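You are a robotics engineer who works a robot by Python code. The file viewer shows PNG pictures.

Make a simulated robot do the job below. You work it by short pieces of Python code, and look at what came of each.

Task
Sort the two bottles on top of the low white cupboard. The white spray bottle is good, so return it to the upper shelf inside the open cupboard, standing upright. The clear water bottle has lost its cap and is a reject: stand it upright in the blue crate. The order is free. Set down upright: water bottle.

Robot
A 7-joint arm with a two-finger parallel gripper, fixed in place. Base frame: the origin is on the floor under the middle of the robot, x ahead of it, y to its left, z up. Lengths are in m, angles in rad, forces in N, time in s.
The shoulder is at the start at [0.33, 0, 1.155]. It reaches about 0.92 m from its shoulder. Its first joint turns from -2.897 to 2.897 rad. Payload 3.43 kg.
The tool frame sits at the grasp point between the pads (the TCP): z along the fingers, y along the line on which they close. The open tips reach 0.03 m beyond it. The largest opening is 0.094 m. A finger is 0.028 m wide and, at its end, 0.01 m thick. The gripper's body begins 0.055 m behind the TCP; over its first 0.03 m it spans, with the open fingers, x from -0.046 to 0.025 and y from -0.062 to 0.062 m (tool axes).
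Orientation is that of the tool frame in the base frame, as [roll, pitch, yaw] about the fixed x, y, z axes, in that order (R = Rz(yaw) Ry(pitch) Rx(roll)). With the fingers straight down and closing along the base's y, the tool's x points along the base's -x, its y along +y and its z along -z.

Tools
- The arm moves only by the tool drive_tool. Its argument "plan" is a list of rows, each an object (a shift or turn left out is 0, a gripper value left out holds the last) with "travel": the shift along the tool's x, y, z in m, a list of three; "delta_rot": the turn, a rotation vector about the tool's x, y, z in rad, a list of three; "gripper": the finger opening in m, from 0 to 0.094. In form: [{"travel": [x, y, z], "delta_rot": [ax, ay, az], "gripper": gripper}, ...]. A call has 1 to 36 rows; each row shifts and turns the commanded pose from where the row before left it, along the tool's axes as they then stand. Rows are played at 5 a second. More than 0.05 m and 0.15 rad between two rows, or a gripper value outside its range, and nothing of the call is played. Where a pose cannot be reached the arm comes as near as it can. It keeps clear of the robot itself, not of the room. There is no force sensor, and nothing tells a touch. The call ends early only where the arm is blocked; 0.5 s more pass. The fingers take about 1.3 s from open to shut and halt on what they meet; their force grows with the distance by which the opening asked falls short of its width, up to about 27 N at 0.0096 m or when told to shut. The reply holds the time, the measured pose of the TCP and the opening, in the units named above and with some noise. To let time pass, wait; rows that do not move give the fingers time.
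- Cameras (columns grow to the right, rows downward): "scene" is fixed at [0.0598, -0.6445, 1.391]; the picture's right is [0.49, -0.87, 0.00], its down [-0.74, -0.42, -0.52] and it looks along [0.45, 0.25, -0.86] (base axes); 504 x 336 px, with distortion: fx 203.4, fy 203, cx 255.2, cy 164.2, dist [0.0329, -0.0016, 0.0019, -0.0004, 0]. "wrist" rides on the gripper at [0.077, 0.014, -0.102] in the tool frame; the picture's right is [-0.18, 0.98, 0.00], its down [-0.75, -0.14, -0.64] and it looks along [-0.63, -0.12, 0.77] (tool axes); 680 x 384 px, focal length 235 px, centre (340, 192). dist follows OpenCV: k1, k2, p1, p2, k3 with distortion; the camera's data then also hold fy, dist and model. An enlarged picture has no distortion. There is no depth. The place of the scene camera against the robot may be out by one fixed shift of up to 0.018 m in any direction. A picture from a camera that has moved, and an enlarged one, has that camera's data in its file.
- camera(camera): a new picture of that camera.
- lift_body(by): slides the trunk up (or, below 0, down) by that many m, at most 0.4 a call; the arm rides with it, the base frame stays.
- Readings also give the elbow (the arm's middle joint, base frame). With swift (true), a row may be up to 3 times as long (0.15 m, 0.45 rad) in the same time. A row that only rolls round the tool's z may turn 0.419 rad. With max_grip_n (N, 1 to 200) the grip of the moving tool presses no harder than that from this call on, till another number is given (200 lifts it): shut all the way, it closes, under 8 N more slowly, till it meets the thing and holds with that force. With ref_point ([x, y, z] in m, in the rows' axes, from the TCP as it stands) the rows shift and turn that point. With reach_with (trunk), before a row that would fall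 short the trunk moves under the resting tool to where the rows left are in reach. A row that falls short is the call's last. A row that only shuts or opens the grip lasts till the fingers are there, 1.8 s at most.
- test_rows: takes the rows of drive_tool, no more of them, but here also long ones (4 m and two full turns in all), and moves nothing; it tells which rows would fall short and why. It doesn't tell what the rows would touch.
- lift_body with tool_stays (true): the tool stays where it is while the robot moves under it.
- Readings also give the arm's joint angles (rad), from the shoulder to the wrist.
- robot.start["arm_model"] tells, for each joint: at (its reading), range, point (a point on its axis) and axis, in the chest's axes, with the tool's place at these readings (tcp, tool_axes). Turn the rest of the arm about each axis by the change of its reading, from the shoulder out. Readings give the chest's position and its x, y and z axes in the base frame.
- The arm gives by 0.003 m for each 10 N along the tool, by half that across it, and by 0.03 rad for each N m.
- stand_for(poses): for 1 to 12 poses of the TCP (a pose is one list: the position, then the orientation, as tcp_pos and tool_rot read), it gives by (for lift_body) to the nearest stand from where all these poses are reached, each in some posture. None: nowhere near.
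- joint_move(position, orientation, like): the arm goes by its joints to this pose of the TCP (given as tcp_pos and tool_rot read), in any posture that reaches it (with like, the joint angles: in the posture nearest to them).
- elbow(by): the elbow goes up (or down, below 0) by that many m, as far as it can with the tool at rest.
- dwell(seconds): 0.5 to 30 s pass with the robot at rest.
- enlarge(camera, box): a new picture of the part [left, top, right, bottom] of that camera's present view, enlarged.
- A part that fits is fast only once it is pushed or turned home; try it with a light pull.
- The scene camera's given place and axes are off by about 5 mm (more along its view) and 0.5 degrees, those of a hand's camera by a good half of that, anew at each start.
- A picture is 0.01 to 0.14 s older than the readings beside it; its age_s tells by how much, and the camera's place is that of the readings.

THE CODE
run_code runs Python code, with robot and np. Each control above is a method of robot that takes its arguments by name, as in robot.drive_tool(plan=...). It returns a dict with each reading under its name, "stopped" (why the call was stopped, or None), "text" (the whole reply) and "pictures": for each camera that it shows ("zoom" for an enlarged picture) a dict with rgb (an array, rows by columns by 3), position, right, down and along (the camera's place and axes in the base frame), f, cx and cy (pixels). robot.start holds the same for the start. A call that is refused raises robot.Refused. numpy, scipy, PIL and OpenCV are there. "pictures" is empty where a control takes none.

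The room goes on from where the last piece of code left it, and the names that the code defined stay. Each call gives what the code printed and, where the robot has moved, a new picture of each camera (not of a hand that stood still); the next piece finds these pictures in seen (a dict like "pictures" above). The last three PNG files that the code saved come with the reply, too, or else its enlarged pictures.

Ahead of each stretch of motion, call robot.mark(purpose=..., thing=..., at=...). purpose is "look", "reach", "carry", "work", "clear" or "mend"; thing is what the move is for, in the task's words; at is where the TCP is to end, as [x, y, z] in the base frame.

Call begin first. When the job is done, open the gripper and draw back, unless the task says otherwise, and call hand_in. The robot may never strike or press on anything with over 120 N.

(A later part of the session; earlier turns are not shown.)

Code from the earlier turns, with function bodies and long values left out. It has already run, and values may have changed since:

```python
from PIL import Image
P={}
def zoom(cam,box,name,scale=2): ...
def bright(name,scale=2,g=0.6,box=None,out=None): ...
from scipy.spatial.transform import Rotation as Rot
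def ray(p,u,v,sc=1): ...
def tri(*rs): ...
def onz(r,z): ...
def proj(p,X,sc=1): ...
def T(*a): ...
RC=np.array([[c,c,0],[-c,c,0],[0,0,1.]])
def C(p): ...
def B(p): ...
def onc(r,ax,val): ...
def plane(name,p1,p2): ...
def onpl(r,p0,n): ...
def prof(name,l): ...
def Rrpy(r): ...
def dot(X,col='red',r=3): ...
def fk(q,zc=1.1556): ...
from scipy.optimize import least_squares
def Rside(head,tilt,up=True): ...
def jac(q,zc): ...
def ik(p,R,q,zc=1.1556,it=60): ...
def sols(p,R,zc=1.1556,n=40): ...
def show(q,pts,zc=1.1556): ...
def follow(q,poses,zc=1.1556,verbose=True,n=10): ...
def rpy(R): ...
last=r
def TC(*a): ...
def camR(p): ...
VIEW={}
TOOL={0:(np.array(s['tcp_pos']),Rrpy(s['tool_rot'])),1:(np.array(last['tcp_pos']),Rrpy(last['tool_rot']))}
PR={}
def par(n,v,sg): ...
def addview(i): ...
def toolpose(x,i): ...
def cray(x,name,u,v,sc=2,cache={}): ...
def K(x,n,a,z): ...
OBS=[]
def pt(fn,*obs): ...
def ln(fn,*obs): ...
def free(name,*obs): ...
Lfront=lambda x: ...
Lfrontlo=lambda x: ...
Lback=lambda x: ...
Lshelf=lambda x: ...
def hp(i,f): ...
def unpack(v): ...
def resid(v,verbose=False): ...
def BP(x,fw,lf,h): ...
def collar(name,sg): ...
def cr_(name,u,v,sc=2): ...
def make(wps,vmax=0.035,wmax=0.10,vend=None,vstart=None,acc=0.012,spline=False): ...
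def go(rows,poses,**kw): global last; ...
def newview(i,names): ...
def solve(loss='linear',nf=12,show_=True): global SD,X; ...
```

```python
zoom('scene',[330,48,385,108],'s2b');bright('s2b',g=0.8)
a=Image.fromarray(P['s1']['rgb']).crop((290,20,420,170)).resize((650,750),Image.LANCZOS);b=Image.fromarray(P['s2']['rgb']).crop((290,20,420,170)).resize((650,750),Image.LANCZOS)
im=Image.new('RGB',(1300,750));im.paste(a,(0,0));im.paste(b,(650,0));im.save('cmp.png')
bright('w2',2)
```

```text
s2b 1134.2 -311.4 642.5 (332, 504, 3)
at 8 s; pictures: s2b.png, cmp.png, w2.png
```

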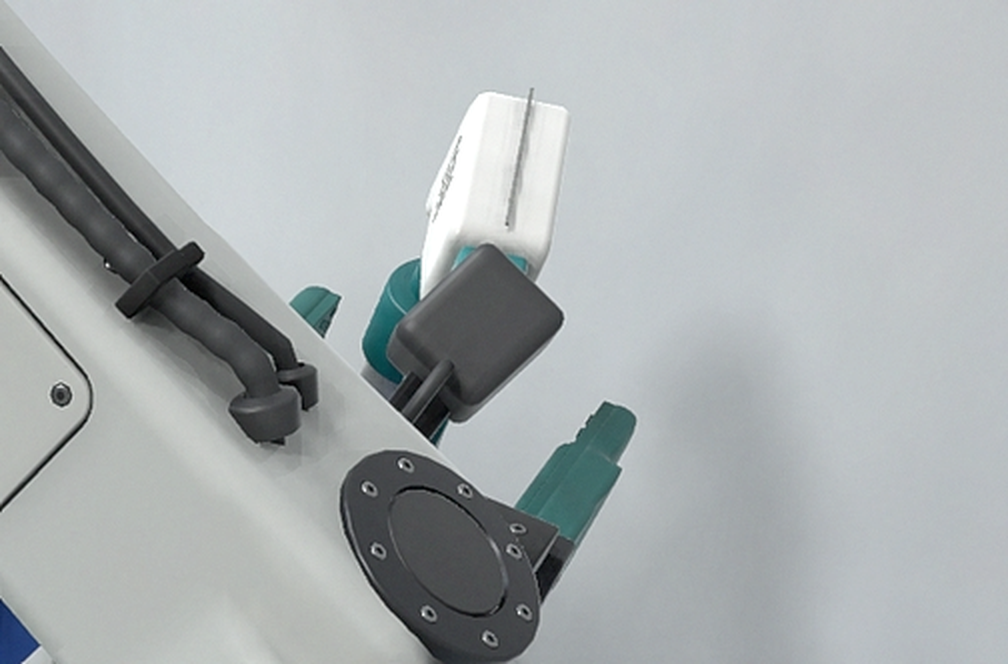

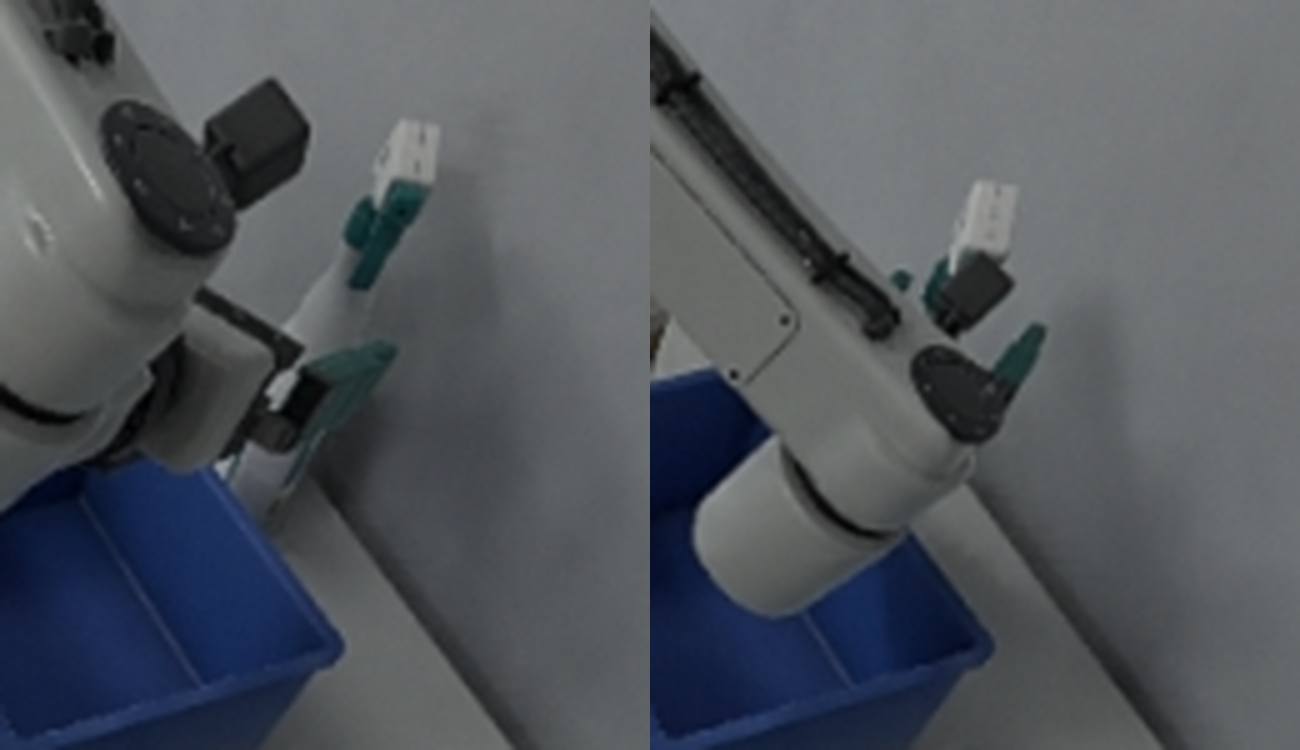

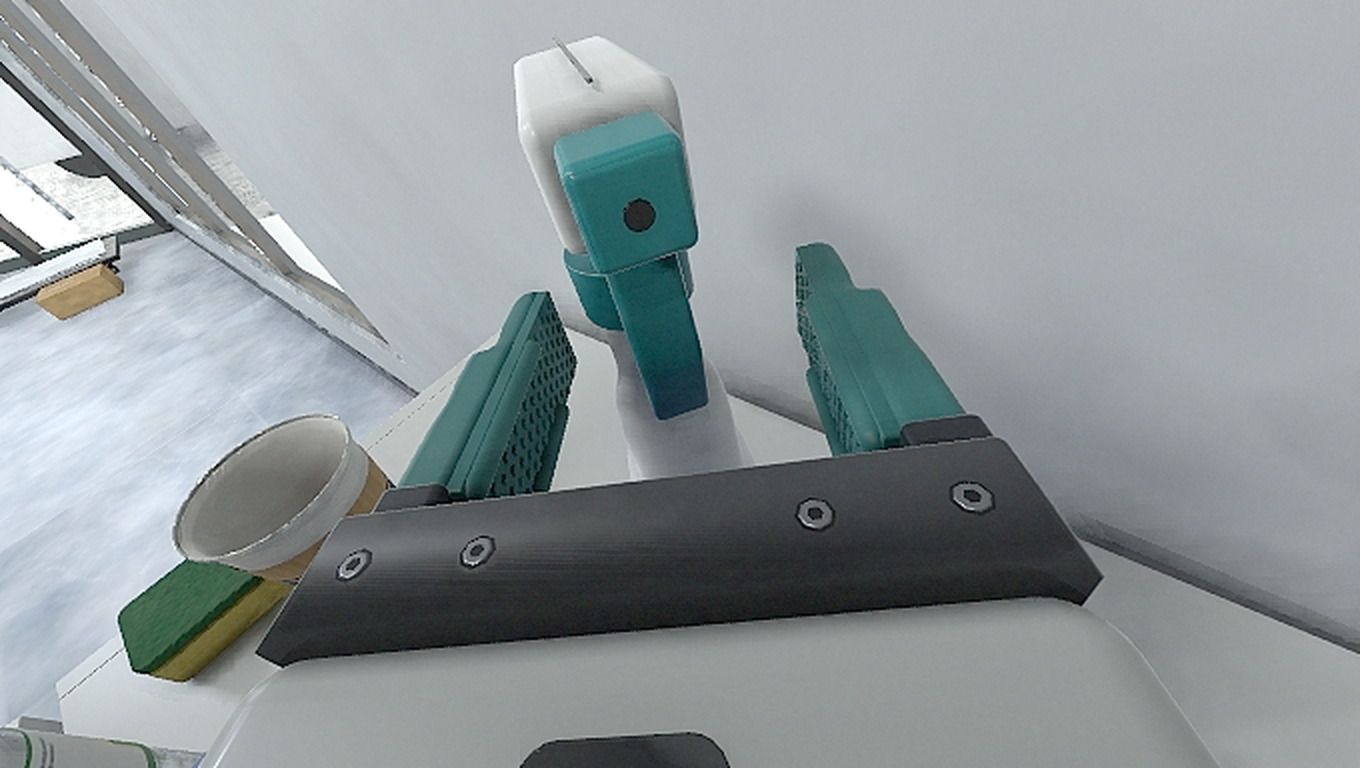

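```python
drop={('w2a',662,325),('w2a',520,28),('w2a',580,100),('w2a',697,667),('w2a',777,639),('w2a',541,415),('w2a',575,492),('w2a',744,392),('w2a',751,448)}
OBS[:]=[o for o in OBS if o[2] not in drop]
par('bot2',[.93,.02,np.radians(54)],2)
def BP2(x,fw,lf,h):
    n,a,hd=x['bot2'];return B([n+fw*np.cos(hd)-lf*np.sin(hd),a+fw*np.sin(hd)+lf*np.cos(hd),x['zt'][0]+h])
pt(lambda x:BP2(x,x['noz'][0],0,x['noz'][1]),('w2a',662,325))
pt(lambda x:BP2(x,x['seamb'][0],0,x['seamb'][1]),('w2a',520,28),('s2b',532,89))
pt(lambda x:BP2(x,x['seamf'][0],0,x['seamf'][1]),('w2a',580,100),('s2b',508,224))
pt(lambda x:BP2(x,*x['trig']),('w2a',697,667))
pt(lambda x:BP2(x,*(x['trig']*[1,-1,1])),('w2a',777,639))
def collar2(name,sg):
    def f(x):
        O,_=cray(x,name,0,0);c0=BP2(x,0,0,0.2);d=c0-O;d[2]=0;L=np.linalg.norm(d);d/=L;l=np.cross([0,0,1],d);r_=x['rc'][0];s_=r_/L
        t=c0+sg*l*r_*np.sqrt(1-s_*s_)-d*r_*s_
        return t,t+[0,0,1]
    return f
ln(collar2('w2a',1),('w2a',541,415),('w2a',575,492));ln(collar2('w2a',-1),('w2a',744,392),('w2a',751,448));ln(collar2('s2b',1),('s2b',365,335),('s2b',383,290))
X={}
solve(nf=15)
```

```text
cost 21.038471827711646 2
sp [-0.0086 -0.0106  0.0077] +- [0.001  0.0013 0.001 ]
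sr [ 0.     -0.0043 -0.0015] +- [0.0016 0.0012 0.0019]
wp [-0.002  -0.0005  0.0031] +- [0.0006 0.0003 0.0009]
wr [-0.0039  0.0019 -0.002 ] +- [0.0014 0.0013 0.0016]
yaw [0.0031] +- [0.002]
n0 [0.6084] +- [0.0009]
n1 [1.0371] +- [0.0021]
aL [0.3481] +- [0.0022]
aR [-0.5497] +- [0.0016]
zt [0.8004] +- [0.0021]
zs [0.4487] +- [0.0037]
ns [0.6198] +- [0.0015]
th [0.0206] +- [0.0016]
ths [0.0174] +- [0.0007]
scr [ 0.0248  0.0395  0.0216 -0.065 ] +- [0.0005 0.0004 0.0003 0.0009]
tip [0.0139 0.0479 0.0292] +- [0.0002 0.0004 0.0007]
clFR [ 0.6654 -0.5032  0.8059] +- [0.0012 0.0022 0.0031]
clFL [ 0.6527 -0.2211  0.8024] +- [0.0014 0.0012 0.003 ]
clBR [ 0.944  -0.4847  0.8068] +- [0.0028 0.0043 0.0052]
mouth [0.6543 0.1573 1.0156] +- [0.002  0.0022 0.0021]
fs [ 0.0076  0.0631 -0.0492] +- [0.0004 0.0007 0.0008]
bot [0.9874 0.0529 0.9325] +- [0.0017 0.0015 0.0115]
noz [-0.0579  0.2589] +- [0.0024 0.002 ]
seamb [0.0245 0.2681] +- [0.0019 0.0019]
seamf [-0.0413  0.2715] +- [0.0019 0.0019]
trig [-0.0431  0.0062  0.2009] +- [0.0018 0.0002 0.0023]
lab [-0.0481  0.0204  0.0887  0.0199] +- [0.0047 0.0013 0.0049 0.0064]
rc [0.0164] +- [0.0002]
lab2 [-0.0512 -0.0153  0.101   0.015 ] +- [0.0033 0.0012 0.0034 0.004 ]
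bot2 [0.9152 0.0095 0.9296] +- [0.0013 0.0013 0.0053]
at 8 s; pictures: none, as the robot has not moved
```

```python
zt=X['zt'][0]
Rg=Rside(50,5);hdv=B([np.cos(np.radians(50)),np.sin(np.radians(50)),0])
pg=BP2(X,0,0,0.187)-hdv*0.006
rows,poses=make([(pg,Rg,None)],vmax=0.015,wmax=0.06)
rows.append({'gripper':0.0})
print(robot.test_rows(plan=rows)['text'],len(rows))
robot.mark(purpose='reach',thing='white spray bottle',at=pg.tolist())
go(rows,poses);
```

```text
every row is in reach 6
time_s: 10.2
tcp_pos: [0.6474, -0.6416, 0.9876]
tool_rot: [-3.093, -1.488, 0.04]
opening: 0.0333
joint angles: [1.189, 1.595, 2.211, 0.541, -0.705, -1.693, 1.269]
elbow: [0.4404, -0.3556, 1.1397]
joints allow a turn about the tool's z of: [1.745, -4.363]
trunk travel left (down, up): [-0.35, 0.26]
chest position: [0.33, -0.0003, 1.1556]
chest axes: [[1.0, -0.0001, -0.0001], [0.0001, 1.0, 0.0001], [0.0001, -0.0001, 1.0]]
C tcp [0.9115 0.0041 0.9876] err [ 0.0001 -0.0008  0.0002] rot err (tool) [0.0015 0.0046 0.0039] elbow [0.5629 0.06   1.1397]
at 10 s; pictures: scene, wrist
```

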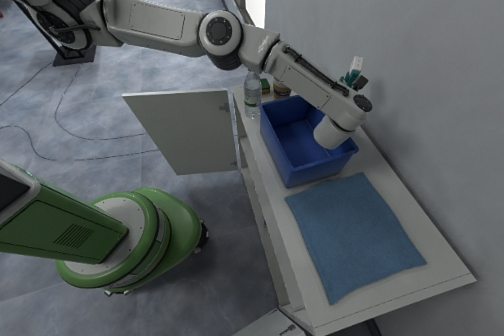

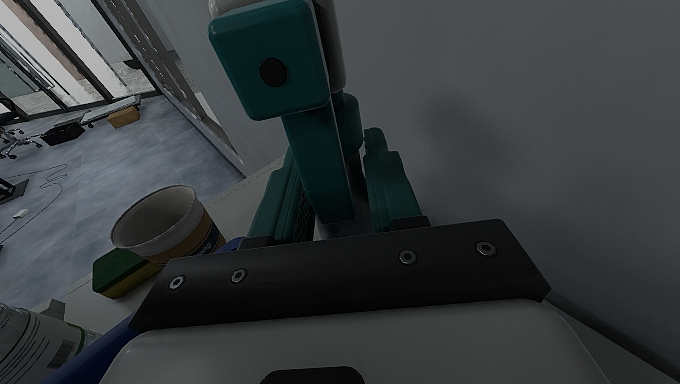

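```python
P['w3']=seen['wrist'];newview(3,['w3','w3a','w3b'])
zoom('wrist',[190,0,440,250],'w3a');bright('w3a')
qn=np.array(last['joint angles']);g=C(pg)
HS=-15
wps=[(B([g[0]+.005,g[1],g[2]+.07]),Rside(50,5),None),(B([g[0]+.003,g[1],g[2]+.165]),Rside(46,5),None),(B([.78,-.05,g[2]+.175]),Rside(22,5),None),(B([.60,-.09,g[2]+.168]),Rside(-12,5),None),(B([.525,-.09,g[2]+.09]),Rside(-22,5),None),(B([.515,-.08,.86]),Rside(-22,5),None),(B([.525,-.07,.66]),Rside(HS,5),None)]
rows,poses=make(wps,vmax=0.042,wmax=0.12)
print(len(rows))
q=qn.copy()
for i,(p,R) in enumerate(poses):
    q,e,_=ik(p,R,q)
    if i%2==0 or e>1e-3: print(np.round(C(p),3),'%.4f'%e,end=' ');show(q,None)
qe=follow(q,[(B([.704,-.118,.636]),Rside(HS,5))])
print(robot.test_rows(plan=rows[:36])['text'])
```

```text
w3a 361.1 378.4 294.9 (384, 680, 3)
30
[0.912 0.005 0.997] 0.0000 [ 1.18  1.61  2.21  0.56 -0.71 -1.7   1.27] el [0.56 0.06 1.15] fe [ 0.799 -0.16   1.076] wr [ 0.781 -0.152  1.015]
[0.916 0.005 1.05 ] 0.0000 [ 1.15  1.71  2.2   0.62 -0.73 -1.72  1.32] el [0.57 0.07 1.18] fe [ 0.801 -0.158  1.13 ] wr [ 0.785 -0.152  1.068]
[0.915 0.005 1.131] 0.0000 [ 1.1   1.86  2.18  0.74 -0.77 -1.73  1.39] el [0.57 0.09 1.24] fe [ 0.791 -0.15   1.213] wr [ 0.779 -0.147  1.149]
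[ 0.866 -0.016  1.16 ] 0.0000 [ 0.99  2.05  2.15  1.18 -0.83 -1.75  1.27] el [0.56 0.13 1.31] fe [ 0.718 -0.15   1.239] wr [ 0.702 -0.137  1.178]
[ 0.791 -0.047  1.162] 0.0000 [ 0.95  2.16  2.08  1.55 -0.85 -1.77  1.13] el [0.54 0.15 1.35] fe [ 0.62  -0.152  1.238] wr [ 0.604 -0.129  1.18 ]
[ 0.721 -0.067  1.162] 0.0000 [ 0.85  2.16  1.88  1.87 -0.75 -1.84  1.11] el [0.54 0.18 1.35] fe [ 0.53  -0.132  1.237] wr [ 0.52  -0.105  1.18 ]
[ 0.653 -0.084  1.159] 0.0000 [ 0.81  2.16  1.76  2.12 -0.69 -1.86  1.09] el [0.54 0.19 1.36] fe [ 0.453 -0.105  1.234] wr [ 0.449 -0.074  1.177]
[ 0.577 -0.09   1.146] 0.0000 [ 0.84  2.16  1.69  2.35 -0.67 -1.91  1.02] el [0.54 0.18 1.36] fe [ 0.376 -0.07   1.219] wr [ 0.38  -0.036  1.164]
[ 0.526 -0.09   1.084] 0.0002 [ 1.07  2.14  1.94  2.47 -0.63 -2.01  0.77] el [0.53 0.11 1.34] fe [ 0.323 -0.058  1.147] wr [ 0.337 -0.014  1.102]
[ 0.519 -0.088  1.003] 0.0002 [ 1.43  2.08  2.4   2.39 -0.66 -2.01  0.39] el [0.49 0.01 1.31] fe [ 0.309 -0.068  1.045] wr [ 0.33  -0.011  1.021]
[ 0.516 -0.083  0.922] 0.0366 [ 1.57  1.87  2.57  2.26 -0.62 -2.01  0.24] el [ 0.48 -0.04  1.24] fe [ 0.297 -0.07   0.96 ] wr [ 0.319 -0.012  0.943]
[ 0.515 -0.081  0.881] 0.0638 [ 1.56  1.75  2.57  2.19 -0.55 -2.01  0.24] el [ 0.48 -0.04  1.19] fe [ 0.29  -0.073  0.924] wr [ 0.313 -0.015  0.906]
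[ 0.515 -0.079  0.84 ] 0.0793 [ 1.55  1.64  2.57  2.11 -0.48 -2.01  0.26] el [ 0.49 -0.04  1.15] fe [ 0.288 -0.075  0.887] wr [ 0.309 -0.017  0.867]
[ 0.516 -0.077  0.799] 0.0820 [ 1.53  1.52  2.57  2.01 -0.4  -2.01  0.29] el [ 0.49 -0.03  1.11] fe [ 0.289 -0.077  0.849] wr [ 0.309 -0.02   0.827]
[ 0.518 -0.075  0.76 ] 0.0733 [ 1.5   1.42  2.57  1.9  -0.33 -2.01  0.33] el [ 0.49 -0.02  1.07] fe [ 0.294 -0.079  0.811] wr [ 0.312 -0.022  0.786]
[ 0.52  -0.073  0.726] 0.0583 [ 1.47  1.33  2.57  1.79 -0.27 -2.01  0.37] el [ 0.49 -0.01  1.04] fe [ 0.3   -0.079  0.776] wr [ 0.316 -0.022  0.751]
[ 0.522 -0.072  0.699] 0.0419 [ 1.45  1.25  2.57  1.7  -0.23 -2.01  0.4 ] el [0.49 0.01 1.01] fe [ 0.306 -0.079  0.748] wr [ 0.32  -0.022  0.722]
[ 0.523 -0.071  0.68 ] 0.0275 [ 1.44  1.2   2.57  1.63 -0.2  -2.01  0.41] el [0.49 0.01 0.99] fe [ 0.31  -0.078  0.727] wr [ 0.323 -0.021  0.7  ]
[ 0.524 -0.07   0.666] 0.0170 [ 1.43  1.16  2.57  1.58 -0.18 -2.01  0.42] el [0.48 0.02 0.98] fe [ 0.313 -0.077  0.713] wr [ 0.325 -0.02   0.686]
[ 0.525 -0.07   0.66 ] 0.0116 [ 1.43  1.15  2.57  1.55 -0.17 -2.01  0.43] el [0.48 0.02 0.97] fe [ 0.314 -0.077  0.706] wr [ 0.326 -0.02   0.679]
[ 0.704 -0.118  0.636] err 0.0000 [ 1.32  1.13  2.55  1.05 -0.04 -1.49  0.53] el [0.5  0.05 0.97] fe [ 0.495 -0.12   0.687] wr [ 0.507 -0.065  0.654]
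would fall short: row 17, 18, 19, 20, 21, 22, 23, 24, 25, 26, 27, 28, 29, 30 (row 17: the arm would meet the robot's body; short by 0.023 m and 0.017 rad; another posture of the arm reaches the last pose; with reach_with the robot looks for a place from which the rows are in reach)
at 10 s; pictures: scene, wrist, w3a.png
```

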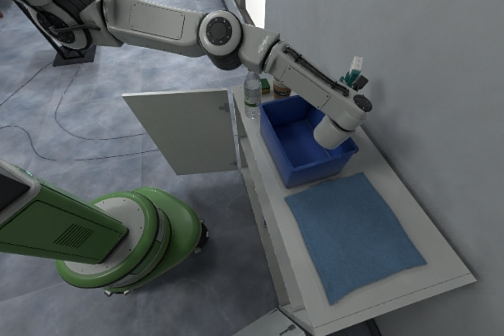

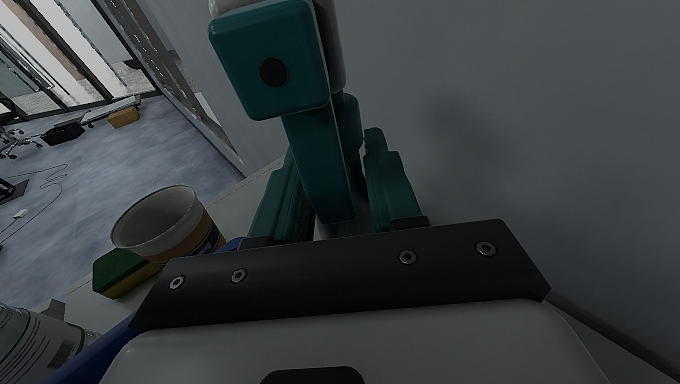

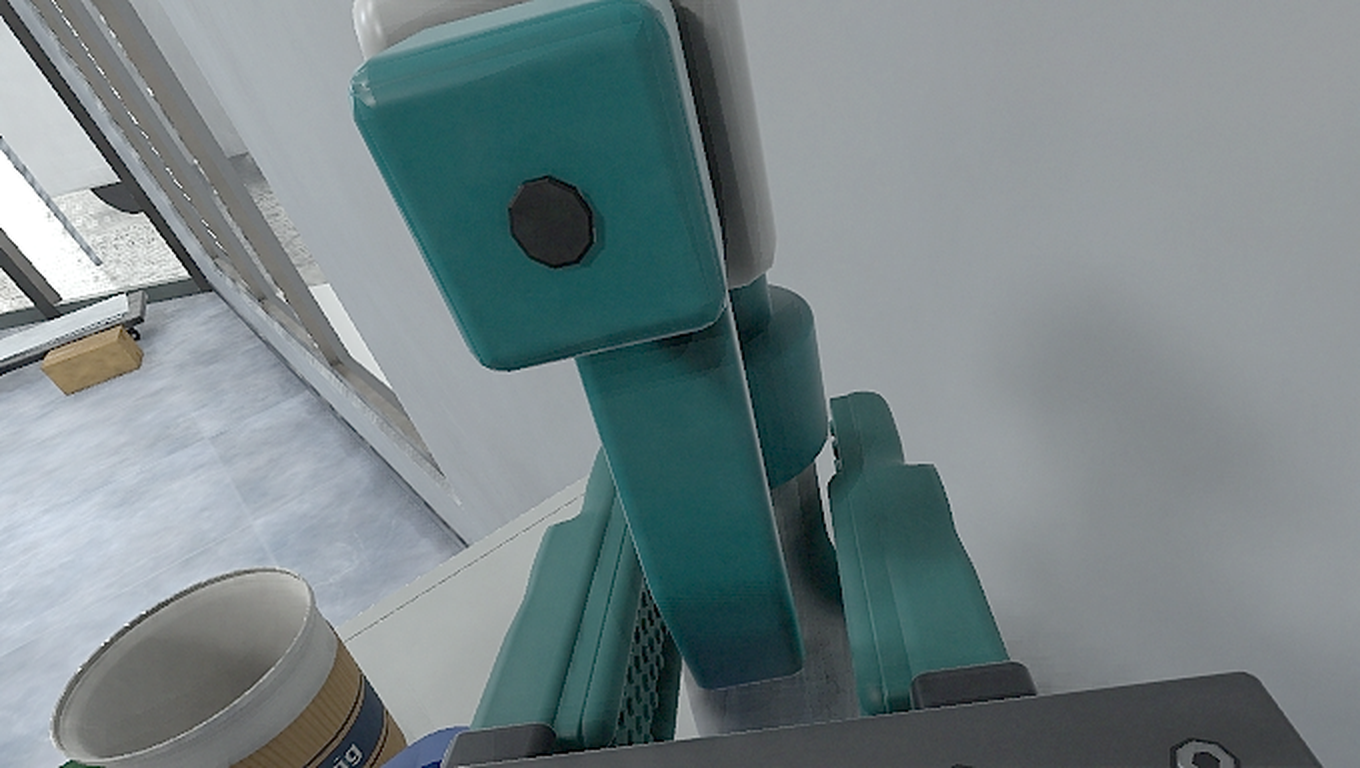

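```python
def route(ad,hd,ap,hs,nd=.53):
    return [(B([g[0]+.005,g[1],g[2]+.07]),Rside(50,5),None),(B([g[0]+.003,g[1],g[2]+.165]),Rside(46,5),None),(B([.79,ad*.45,g[2]+.175]),Rside(20,5),None),(B([.61,ad*.9,g[2]+.165]),Rside(hd*.6,5),None),(B([nd+.008,ad,g[2]+.08]),Rside(hd,5),None),(B([nd,ad,.87]),Rside(hd,5),None),(B([nd+.005,ap+.03,.665]),Rside(hs,5),None)]
for ad,hd,ap,hs in [(-.22,-20,-.2,-15),(-.26,-20,-.22,-15),(-.26,-30,-.22,-20),(-.30,-25,-.22,-15),(-.30,-35,-.24,-25)]:
    rows,poses=make(route(ad,hd,ap,hs),vmax=0.044,wmax=0.13)
    pe=B([.704,ap,.636]);Re=Rside(hs,5)
    rr=rows+[{'travel':(Re.T@(pe-poses[-1][0])).tolist()}]
    print((ad,hd,ap,hs),len(rows),robot.test_rows(plan=rr)['text'])
    q=qn.copy();qs_=[];es=[]
    for p,R in poses: q,e,_=ik(p,R,q);qs_.append(q);es.append(e)
    qs_=np.array(qs_);print('  min',qs_.min(0).round(2),'max',qs_.max(0).round(2),max(es));show(q,None);follow(q,[(pe,Re)])
```

```text
(-0.22, -20, -0.2, -15) 29 every row is in reach
  min [ 1.03  1.13  1.88  0.56 -0.83 -1.97  0.63] max [ 1.51  2.16  2.38  2.03 -0.12 -1.7   1.4 ] 9.006018719797495e-06
[ 1.51  1.13  2.38  1.32 -0.12 -1.87  0.63] el [ 0.46 -0.    0.97] fe [ 0.327 -0.168  0.721] wr [ 0.338 -0.117  0.683]
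[ 0.704 -0.2    0.636] err 0.0000 [ 1.49  1.03  2.33  0.69 -0.01 -1.3   0.68] el [0.45 0.02 0.94] fe [ 0.497 -0.197  0.694] wr [ 0.507 -0.147  0.654]
(-0.26, -20, -0.22, -15) 30 every row is in reach
  min [ 1.05  1.15  1.95  0.56 -0.82 -1.89  0.62] max [ 1.58  2.16  2.39  1.89 -0.19 -1.7   1.39] 8.663709751647328e-06
[ 1.58  1.15  2.39  1.24 -0.19 -1.82  0.62] el [ 0.44 -0.02  0.98] fe [ 0.327 -0.189  0.72 ] wr [ 0.338 -0.137  0.683]
[ 0.704 -0.22   0.636] err 0.0000 [ 1.58  1.    2.3   0.52 -0.05 -1.21  0.69] el [0.42 0.   0.93] fe [ 0.497 -0.216  0.695] wr [ 0.507 -0.167  0.654]
(-0.26, -30, -0.22, -20) 30 every row is in reach
  min [ 1.05  1.13  1.91  0.56 -0.82 -1.83  0.67] max [ 1.5   2.16  2.38  2.01 -0.04 -1.65  1.4 ] 8.636767827303022e-06
[ 1.5   1.13  2.38  1.32 -0.04 -1.82  0.67] el [0.46 0.   0.97] fe [ 0.329 -0.169  0.723] wr [ 0.343 -0.12   0.683]
[ 0.704 -0.22   0.636] err 0.0000 [ 1.49  1.02  2.31  0.67  0.07 -1.24  0.67] el [0.45 0.02 0.94] fe [ 0.498 -0.199  0.694] wr [ 0.512 -0.15   0.654]
(-0.3, -25, -0.22, -15) 31 every row is in reach
  min [ 1.06  1.15  2.01  0.56 -0.81 -1.82  0.61] max [ 1.6   2.16  2.4   1.81 -0.2  -1.64  1.39] 7.4997222761283825e-06
[ 1.58  1.15  2.4   1.24 -0.2  -1.82  0.61] el [ 0.44 -0.02  0.98] fe [ 0.327 -0.189  0.72 ] wr [ 0.338 -0.137  0.683]
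[ 0.704 -0.22   0.636] err 0.0000 [ 1.59  1.    2.31  0.51 -0.06 -1.21  0.69] el [0.42 0.   0.93] fe [ 0.497 -0.216  0.695] wr [ 0.507 -0.167  0.654]
(-0.3, -35, -0.24, -25) 31 every row is in reach
  min [ 1.06  1.15  1.97  0.56 -0.81 -1.75  0.66] max [ 1.52  2.16  2.4   1.92 -0.01 -1.55  1.4 ] 7.877352013970564e-06
[ 1.52  1.15  2.4   1.31 -0.01 -1.75  0.66] el [ 0.46 -0.01  0.98] fe [ 0.332 -0.171  0.723] wr [ 0.35  -0.124  0.683]
[ 0.704 -0.24   0.636] err 0.0000 [ 1.52  1.01  2.33  0.62  0.12 -1.16  0.64] el [0.44 0.01 0.94] fe [ 0.5   -0.202  0.692] wr [ 0.519 -0.154  0.654]
at 10 s; pictures: scene, wrist
```

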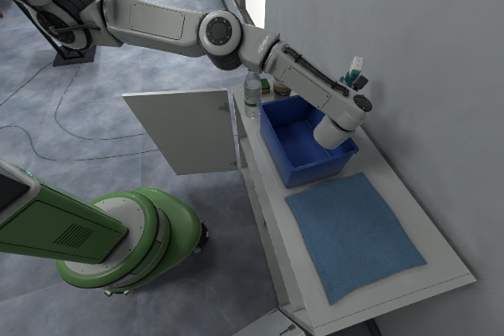

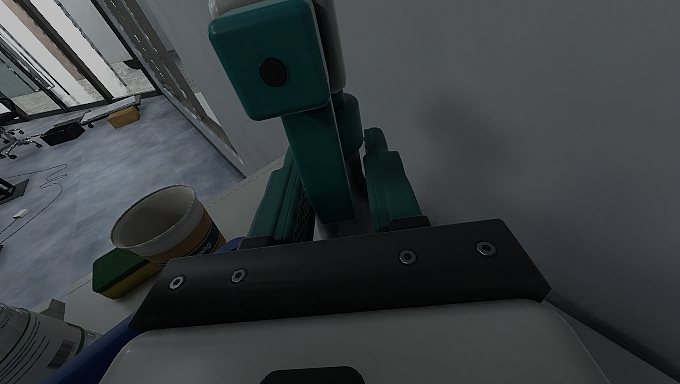

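```python
HS=-15
rows,poses=make(route(-.265,-25,-.205,HS,nd=.518),vmax=0.04,wmax=0.12,acc=0.009)
t=robot.test_rows(plan=rows)['text'];print(len(rows),t)
print([tuple(np.round(C(p),3).tolist()) for p,_ in poses])
if len(rows)<=36 and t.startswith('every'):
    robot.mark(purpose='carry',thing='white spray bottle',at=B([.704,-.215,.636]).tolist())
    go(rows,poses);
```

```text
33 every row is in reach
[(0.912, 0.005, 0.996), (0.914, 0.005, 1.013), (0.916, 0.005, 1.04), (0.916, 0.005, 1.075), (0.916, 0.005, 1.115), (0.914, 0.005, 1.153), (0.889, -0.021, 1.158), (0.862, -0.05, 1.16), (0.834, -0.078, 1.162), (0.805, -0.106, 1.162), (0.775, -0.131, 1.162), (0.743, -0.156, 1.162), (0.711, -0.179, 1.161), (0.678, -0.202, 1.159), (0.644, -0.222, 1.156), (0.608, -0.239, 1.152), (0.575, -0.251, 1.135), (0.547, -0.26, 1.108), (0.527, -0.265, 1.074), (0.523, -0.265, 1.035), (0.521, -0.265, 0.995), (0.519, -0.265, 0.955), (0.518, -0.265, 0.915), (0.518, -0.265, 0.875), (0.518, -0.262, 0.835), (0.518, -0.251, 0.797), (0.519, -0.236, 0.762), (0.52, -0.22, 0.734), (0.521, -0.206, 0.711), (0.521, -0.194, 0.692), (0.522, -0.185, 0.679), (0.523, -0.178, 0.67), (0.523, -0.175, 0.665)]
time_s: 17.2
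tcp_pos: [0.2458, -0.4943, 0.6655]
tool_rot: [-3.13, -1.486, -1.057]
opening: 0.0318
joint angles: [1.421, 1.052, 2.248, 1.356, 0.075, -1.913, 0.784]
elbow: [0.3505, -0.3113, 0.9516]
joints allow a turn about the tool's z of: [2.443, -4.538]
trunk travel left (down, up): [-0.35, 0.26]
chest position: [0.3289, 0.0, 1.1553]
chest axes: [[1.0, 0.0, -0.0001], [0.0, 1.0, 0.0002], [0.0001, -0.0002, 1.0]]
C tcp [ 0.5233 -0.1757  0.6655] err [ 0.0003 -0.0007  0.0005] rot err (tool) [0.0018 0.0025 0.0008] elbow [0.468  0.0277 0.9516]
at 17 s; pictures: scene, wrist
```

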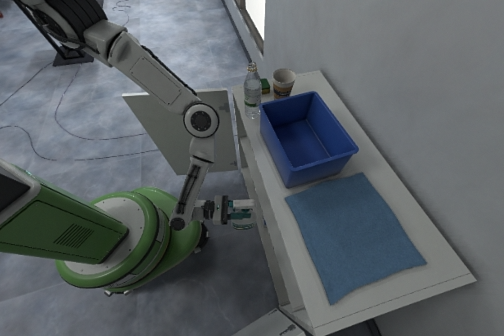

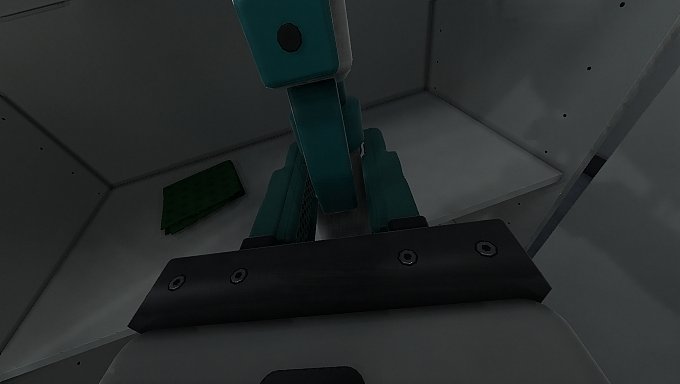

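```python
P['w4']=seen['wrist'];P['s4']=seen['scene'];newview(4,['w4','w4a','w4b','w4c'])
zoom('wrist',[190,0,440,250],'w4a');bright('w4a')
bright('w4',2)
zoom('scene',[190,185,275,240],'s4a');bright('s4a',g=0.8)
```

```text
w4a 361.1 378.4 294.9 (384, 680, 3)
s4a 1209.4 386.1 -120.1 (332, 504, 3)
at 17 s; pictures: w4a.png, w4.png, s4a.png
```

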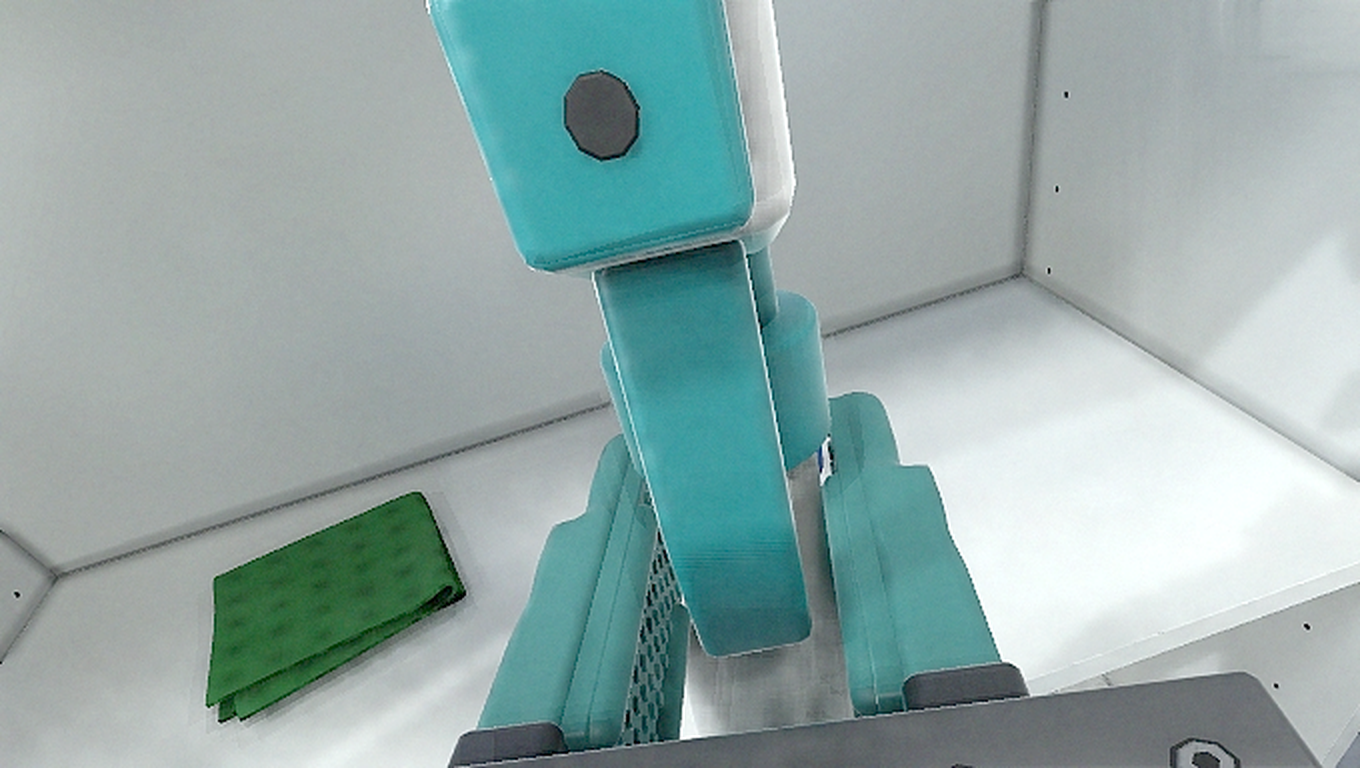

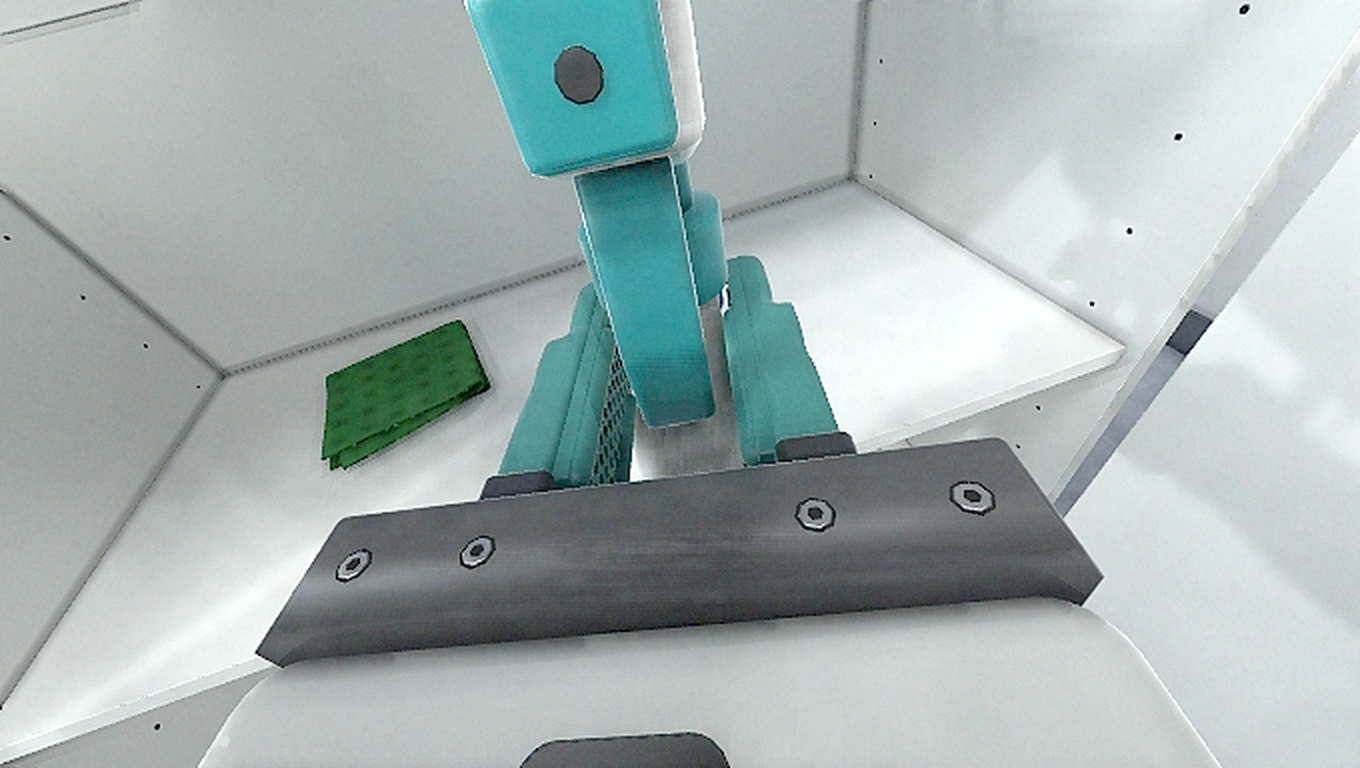

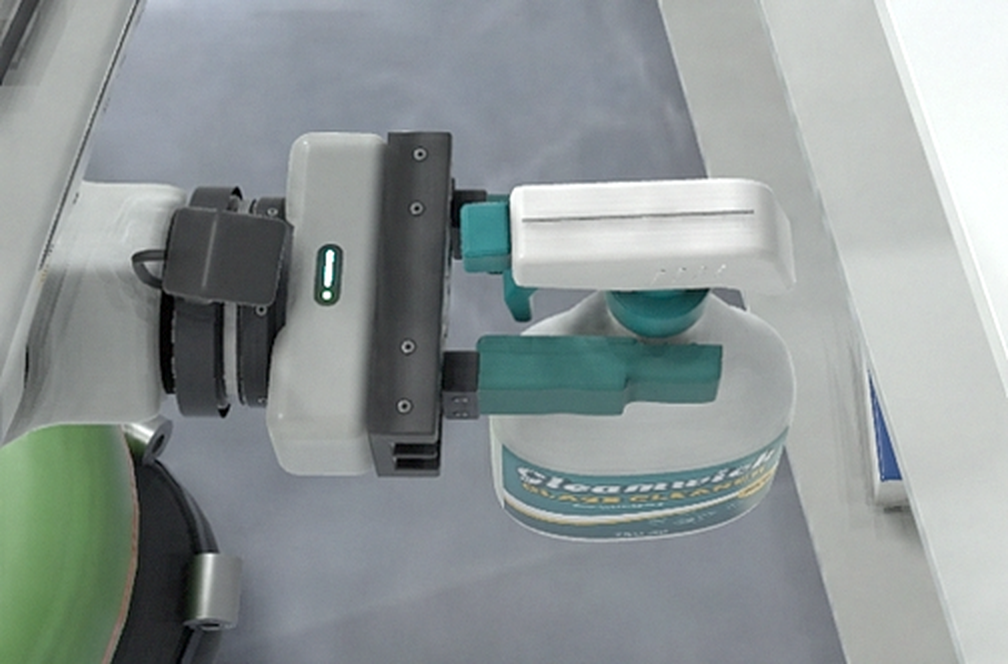

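```python
zoom('wrist',[400,60,640,240],'w4b');bright('w4b')
zoom('wrist',[0,140,260,384],'w4c');bright('w4c')
```

```text
w4b 501.6 -44.0 281.6 (384, 680, 3)
w4c 370.0 535.1 81.8 (384, 680, 3)
at 17 s; pictures: w4b.png, w4c.png
```

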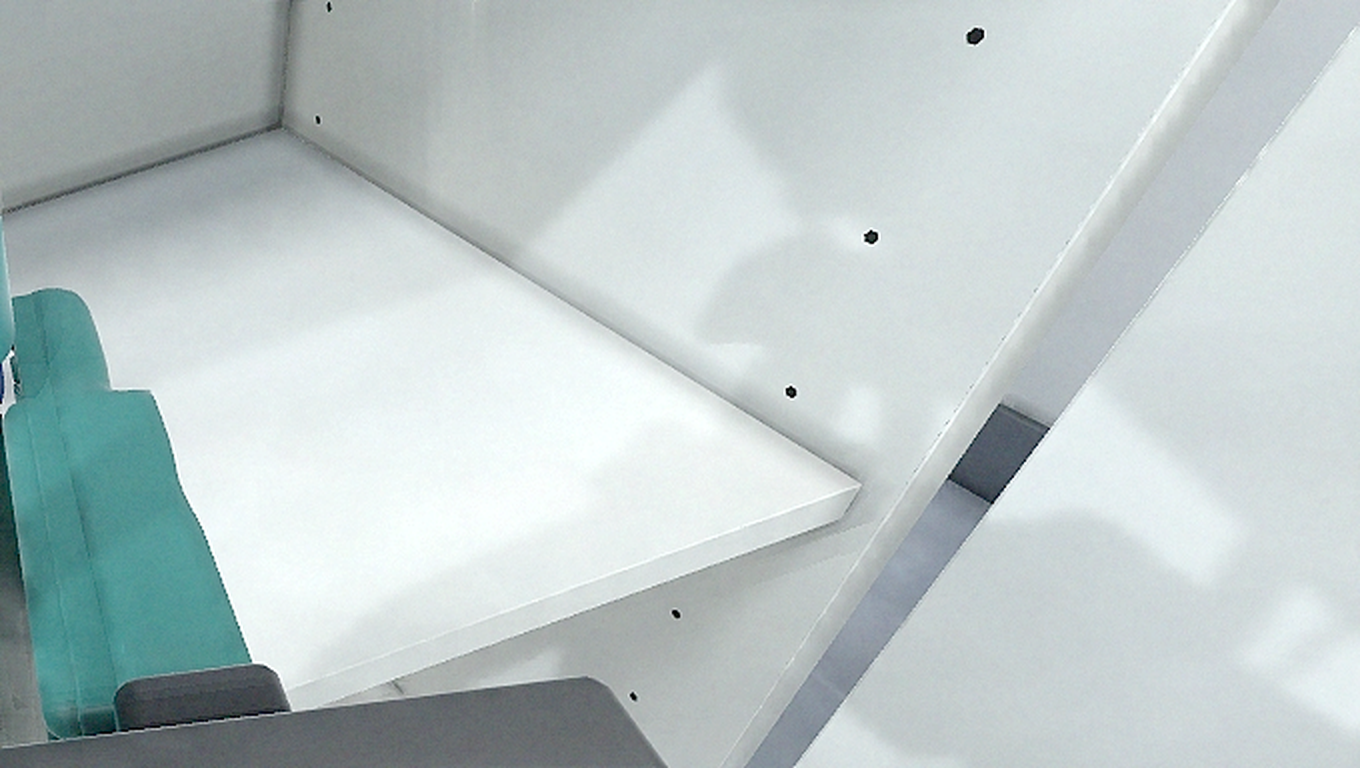

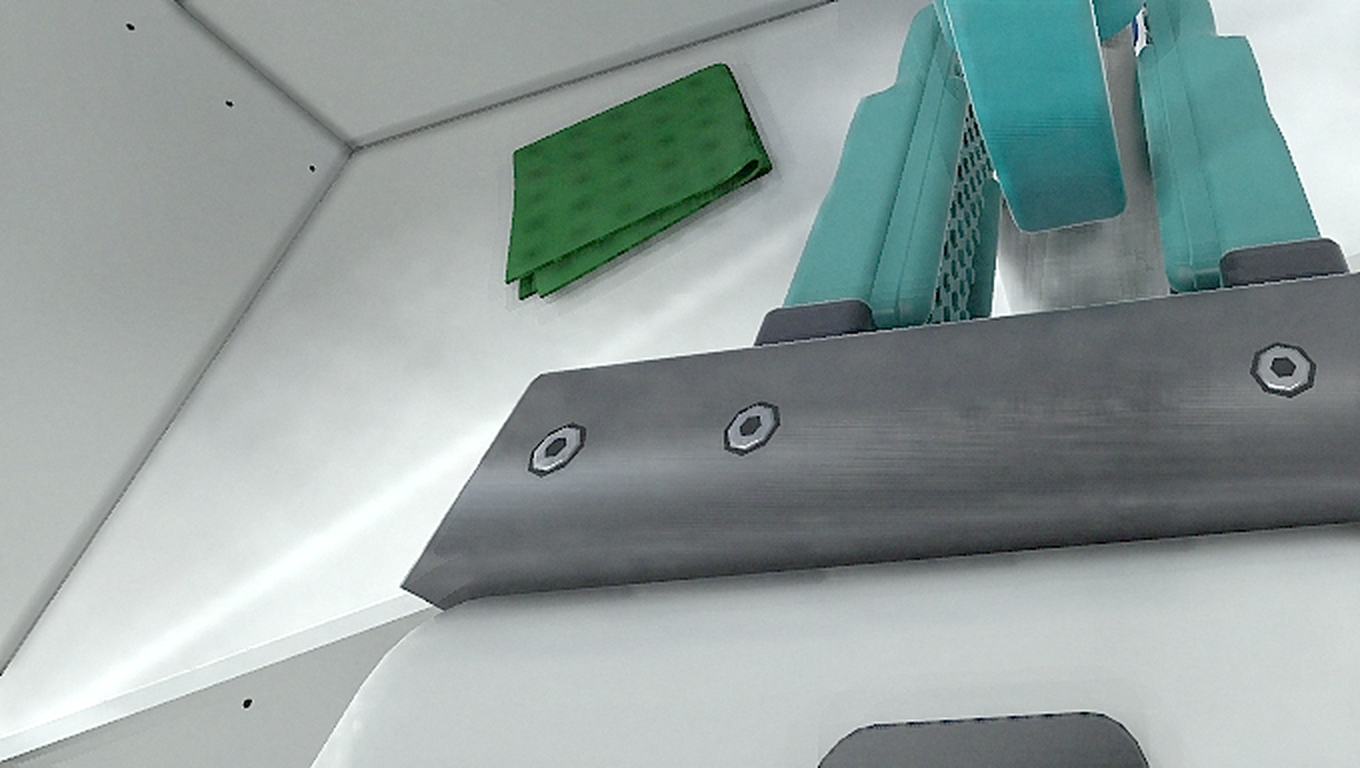

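```python
VIEW['w4d']=4
zoom('wrist',[330,125,400,175],'w4d');bright('w4d',g=0.8)
ln(Lshelf,('w4b',330,673),('w4b',600,577),('w4c',400,596),('w4c',100,702))
pt(lambda x:K(x,x['ns'],x['aR']+x['ths']+.001,x['zs']),('w4b',861,486))
ln(lambda x:(K(x,0,x['aR']+x['ths']+.001,x['zs']),K(x,1,x['aR']+x['ths']+.001,x['zs'])),('w4b',284,128))
ln(lambda x:(K(x,0,x['aL']-x['ths']-.001,x['zs']),K(x,1,x['aL']-x['ths']-.001,x['zs'])),('w4c',353,151),('w4c',3,672))
ln(lambda x:(K(x,x['n0'],x['aR']+x['ths'],0),K(x,x['n0'],x['aR']+x['ths'],1)),('w4b',1231,0),('w4b',722,766))
for (k,sg),so in zip([(1,-1),(2,-1),(2,1),(1,1)],[(420,154),(416,208),(408,347),(405,406)]):
    pt(hp(4,lambda x,k=k,sg=sg:[x['scr'][0],sg*x['scr'][k],x['scr'][3]]),('s4a',*so))
# bottle in view 3 (gripped, standing) and view 4 (carried)
par('bot3',[.915,.0095,np.radians(52)],2)
def BP3(x,fw,lf,h):
    n,a,hd=x['bot3'];return B([n+fw*np.cos(hd)-lf*np.sin(hd),a+fw*np.sin(hd)+lf*np.cos(hd),x['zt'][0]+h])
pt(lambda x:BP3(x,x['noz'][0],0,x['noz'][1]),('w3a',552,221))
pt(lambda x:BP3(x,*x['trig']),('w3a',702,689));pt(lambda x:BP3(x,*(x['trig']*[1,-1,1])),('w3a',803,671))
par('b4p',[.529,-.177,.665],2);par('b4r',[np.radians(HS),0,0],2)
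def BP4(x,fw,lf,h):
    return B(x['b4p']+Rot.from_euler('ZYX',x['b4r']).as_matrix()@[fw,lf,h-.187])
pt(lambda x:BP4(x,x['noz'][0],0,x['noz'][1]),('w4a',602,115))
pt(lambda x:BP4(x,*x['trig']),('w4a',710,656));pt(lambda x:BP4(x,*(x['trig']*[1,-1,1])),('w4a',810,637))
pt(lambda x:BP4(x,x['seamf'][0],0,x['seamf'][1]),('s4a',524,218));pt(lambda x:BP4(x,x['seamb'][0],0,x['seamb'][1]),('s4a',754,211))
def collarG(F,name,sg):
    def f(x):
        O,_=cray(x,name,0,0);c0=F(x,0,0,0.2);up=F(x,0,0,1.2)-c0;d=c0-O;d=d-up*(d@up);L=np.linalg.norm(d);d/=L;l=np.cross(up,d);r_=x['rc'][0];s_=r_/L
        t=c0+sg*l*r_*np.sqrt(1-s_*s_)-d*r_*s_
        return t,t+up
    return f
ln(collarG(BP4,'w4a',-1),('w4a',820,320),('w4a',829,425));ln(collarG(BP4,'w4a',1),('w4a',602,362),('w4a',630,455))
ln(collarG(BP3,'w3a',-1),('w3a',815,320),('w3a',828,425))
solve(nf=15)
print('b4 ypr deg',np.degrees(X['b4r']),'base centre',C(BP4(X,0,0,0)))
zs=X['zs'][0]
print('sliver',C(onz(cr_('w4a',823,470),zs)),C(onz(cr_('w4a',823,470),zs+.04)))
```

```text
w4d 1805.6 148.0 514.6 (384, 680, 3)
cost 26.73754431618679 2
sp [-0.0085 -0.0101  0.0073] +- [0.0009 0.0011 0.0009]
sr [ 0.0001 -0.0046 -0.0024] +- [0.0013 0.0011 0.0015]
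wp [-0.0022 -0.0006  0.0034] +- [0.0005 0.0002 0.0008]
wr [-0.0041  0.0021 -0.0018] +- [0.0013 0.0011 0.0011]
yaw [0.0023] +- [0.0015]
n0 [0.6082] +- [0.0008]
n1 [1.037] +- [0.0013]
aL [0.3484] +- [0.0015]
aR [-0.5491] +- [0.0011]
zt [0.8004] +- [0.0012]
zs [0.4491] +- [0.0014]
ns [0.6197] +- [0.001]
th [0.0203] +- [0.0016]
ths [0.0174] +- [0.0006]
scr [ 0.0248  0.0393  0.0215 -0.0648] +- [0.0005 0.0004 0.0003 0.0008]
tip [0.0139 0.0478 0.0291] +- [0.0002 0.0004 0.0007]
clFR [ 0.665  -0.5027  0.806 ] +- [0.0011 0.0018 0.0027]
clFL [ 0.6525 -0.2208  0.8026] +- [0.0013 0.001  0.0026]
clBR [ 0.9437 -0.4845  0.8066] +- [0.0026 0.0039 0.0049]
mouth [0.6545 0.1576 1.0154] +- [0.002  0.0021 0.002 ]
fs [ 0.0076  0.063  -0.0492] +- [0.0004 0.0006 0.0008]
bot [0.9875 0.053  0.9309] +- [0.0015 0.0014 0.009 ]
noz [-0.0584  0.2589] +- [0.0018 0.0012]
seamb [0.0249 0.2678] +- [0.0014 0.0012]
seamf [-0.0408  0.2711] +- [0.0014 0.0012]
trig [-0.0428  0.0063  0.2005] +- [0.0015 0.0002 0.0016]
lab [-0.0481  0.0204  0.0886  0.0199] +- [0.0046 0.0012 0.0048 0.0063]
rc [0.0164] +- [0.0002]
lab2 [-0.0511 -0.0153  0.1008  0.0149] +- [0.0032 0.0011 0.0031 0.0038]
bot2 [0.9153 0.0096 0.9291] +- [0.0012 0.0012 0.0048]
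bot3 [0.9137 0.0093 0.9275] +- [0.0012 0.0015 0.0071]
b4p [ 0.532  -0.1767  0.6624] +- [0.0017 0.0006 0.0017]
b4r [-0.1843  0.0885  0.0168] +- [0.0054 0.0171 0.0065]
b4 ypr deg [-10.5576   5.072    0.9602] base centre [ 0.5164 -0.1706  0.4762]
sliver [ 0.8343 -0.2708  0.4491] [ 0.7801 -0.2566  0.4891]
at 17 s; pictures: w4d.png
```

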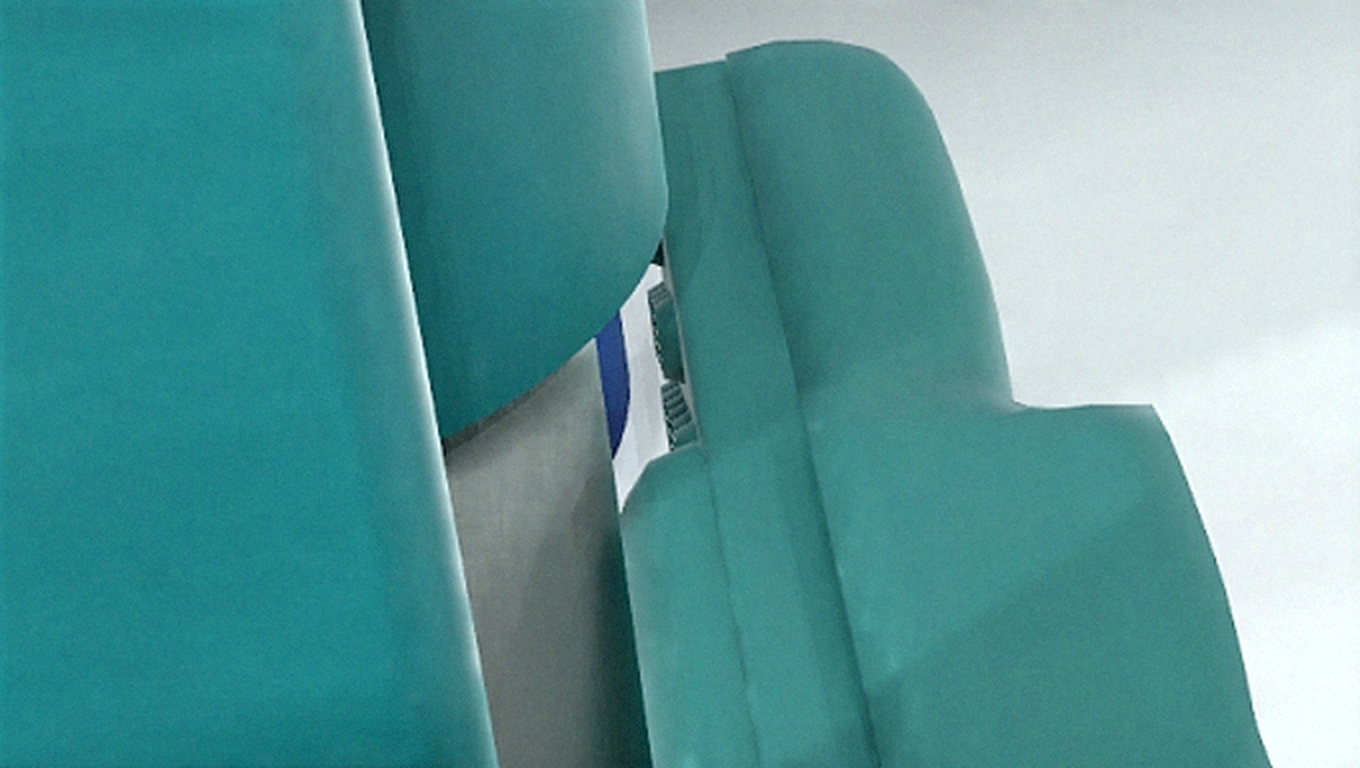

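```python
tp4,tR4=toolpose(X,4)
Rb=RC@Rot.from_euler('ZYX',X['b4r']).as_matrix();pb=BP4(X,0,0,0)
Rtb=tR4.T@Rb;ptb=tR4.T@(pb-tp4);print('base in tool',ptb)
Rb_t=RC@Rot.from_euler('Z',np.radians(-8)).as_matrix()
Rp=Rb_t@Rtb.T;pp=B([.71,-.185,zs-.0005])-Rp@ptb
print(C(pp),C(Rp[:,2]),C(Rp[:,1]))
hv=Rp[:,2].copy();hv[2]=0
wps=[(pp-hv*.11+[0,0,.017],Rp,None),(pp-hv*.008+[0,0,.011],Rp,None),(pp,Rp,None)]
rows,poses=make(wps,vmax=0.03,wmax=0.06,acc=0.005,vend=0.0015)
print([tuple(np.round(C(p),3).tolist()) for p,_ in poses])
q=follow(np.array(last['joint angles']),[(pp,Rp)])
t=robot.test_rows(plan=rows)['text'];print(len(rows),t)
if t.startswith('every'):
    robot.mark(purpose='carry',thing='white spray bottle',at=pp.tolist())
    go(rows,poses);
```

```text
base in tool [-0.1893 -0.0032  0.0077]
[ 0.7012 -0.1845  0.6379] [ 0.977  -0.213   0.0049] [-0.213  -0.977   0.0096]
[(0.529, -0.173, 0.664), (0.54, -0.169, 0.662), (0.556, -0.165, 0.66), (0.577, -0.162, 0.657), (0.602, -0.161, 0.654), (0.626, -0.165, 0.653), (0.646, -0.17, 0.653), (0.664, -0.175, 0.652), (0.678, -0.179, 0.651), (0.689, -0.182, 0.65), (0.697, -0.184, 0.646), (0.7, -0.184, 0.641), (0.701, -0.185, 0.638)]
[ 0.701 -0.185  0.638] err 0.0000 [ 1.44  0.95  2.16  0.67  0.21 -1.4   0.71] el [0.44 0.03 0.92] fe [ 0.49  -0.188  0.68 ] wr [ 0.501 -0.141  0.637]
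13 every row is in reach
time_s: 20.0
tcp_pos: [0.3662, -0.6259, 0.6375]
tool_rot: [1.557, -1.565, 0.583]
opening: 0.0318
joint angles: [1.429, 0.951, 2.155, 0.689, 0.218, -1.403, 0.726]
elbow: [0.3429, -0.292, 0.9234]
joints allow a turn about the tool's z of: [2.443, -4.014]
trunk travel left (down, up): [-0.35, 0.26]
chest position: [0.329, -0.0001, 1.1556]
chest axes: [[1.0, 0.0, -0.0002], [0.0, 1.0, 0.0003], [0.0002, -0.0003, 1.0]]
C tcp [ 0.7015 -0.1836  0.6375] err [ 0.0003  0.0009 -0.0004] rot err (tool) [-0.0015 -0.0048  0.0038] elbow [0.4489 0.036  0.9234]
at 20 s; pictures: scene, wrist
```

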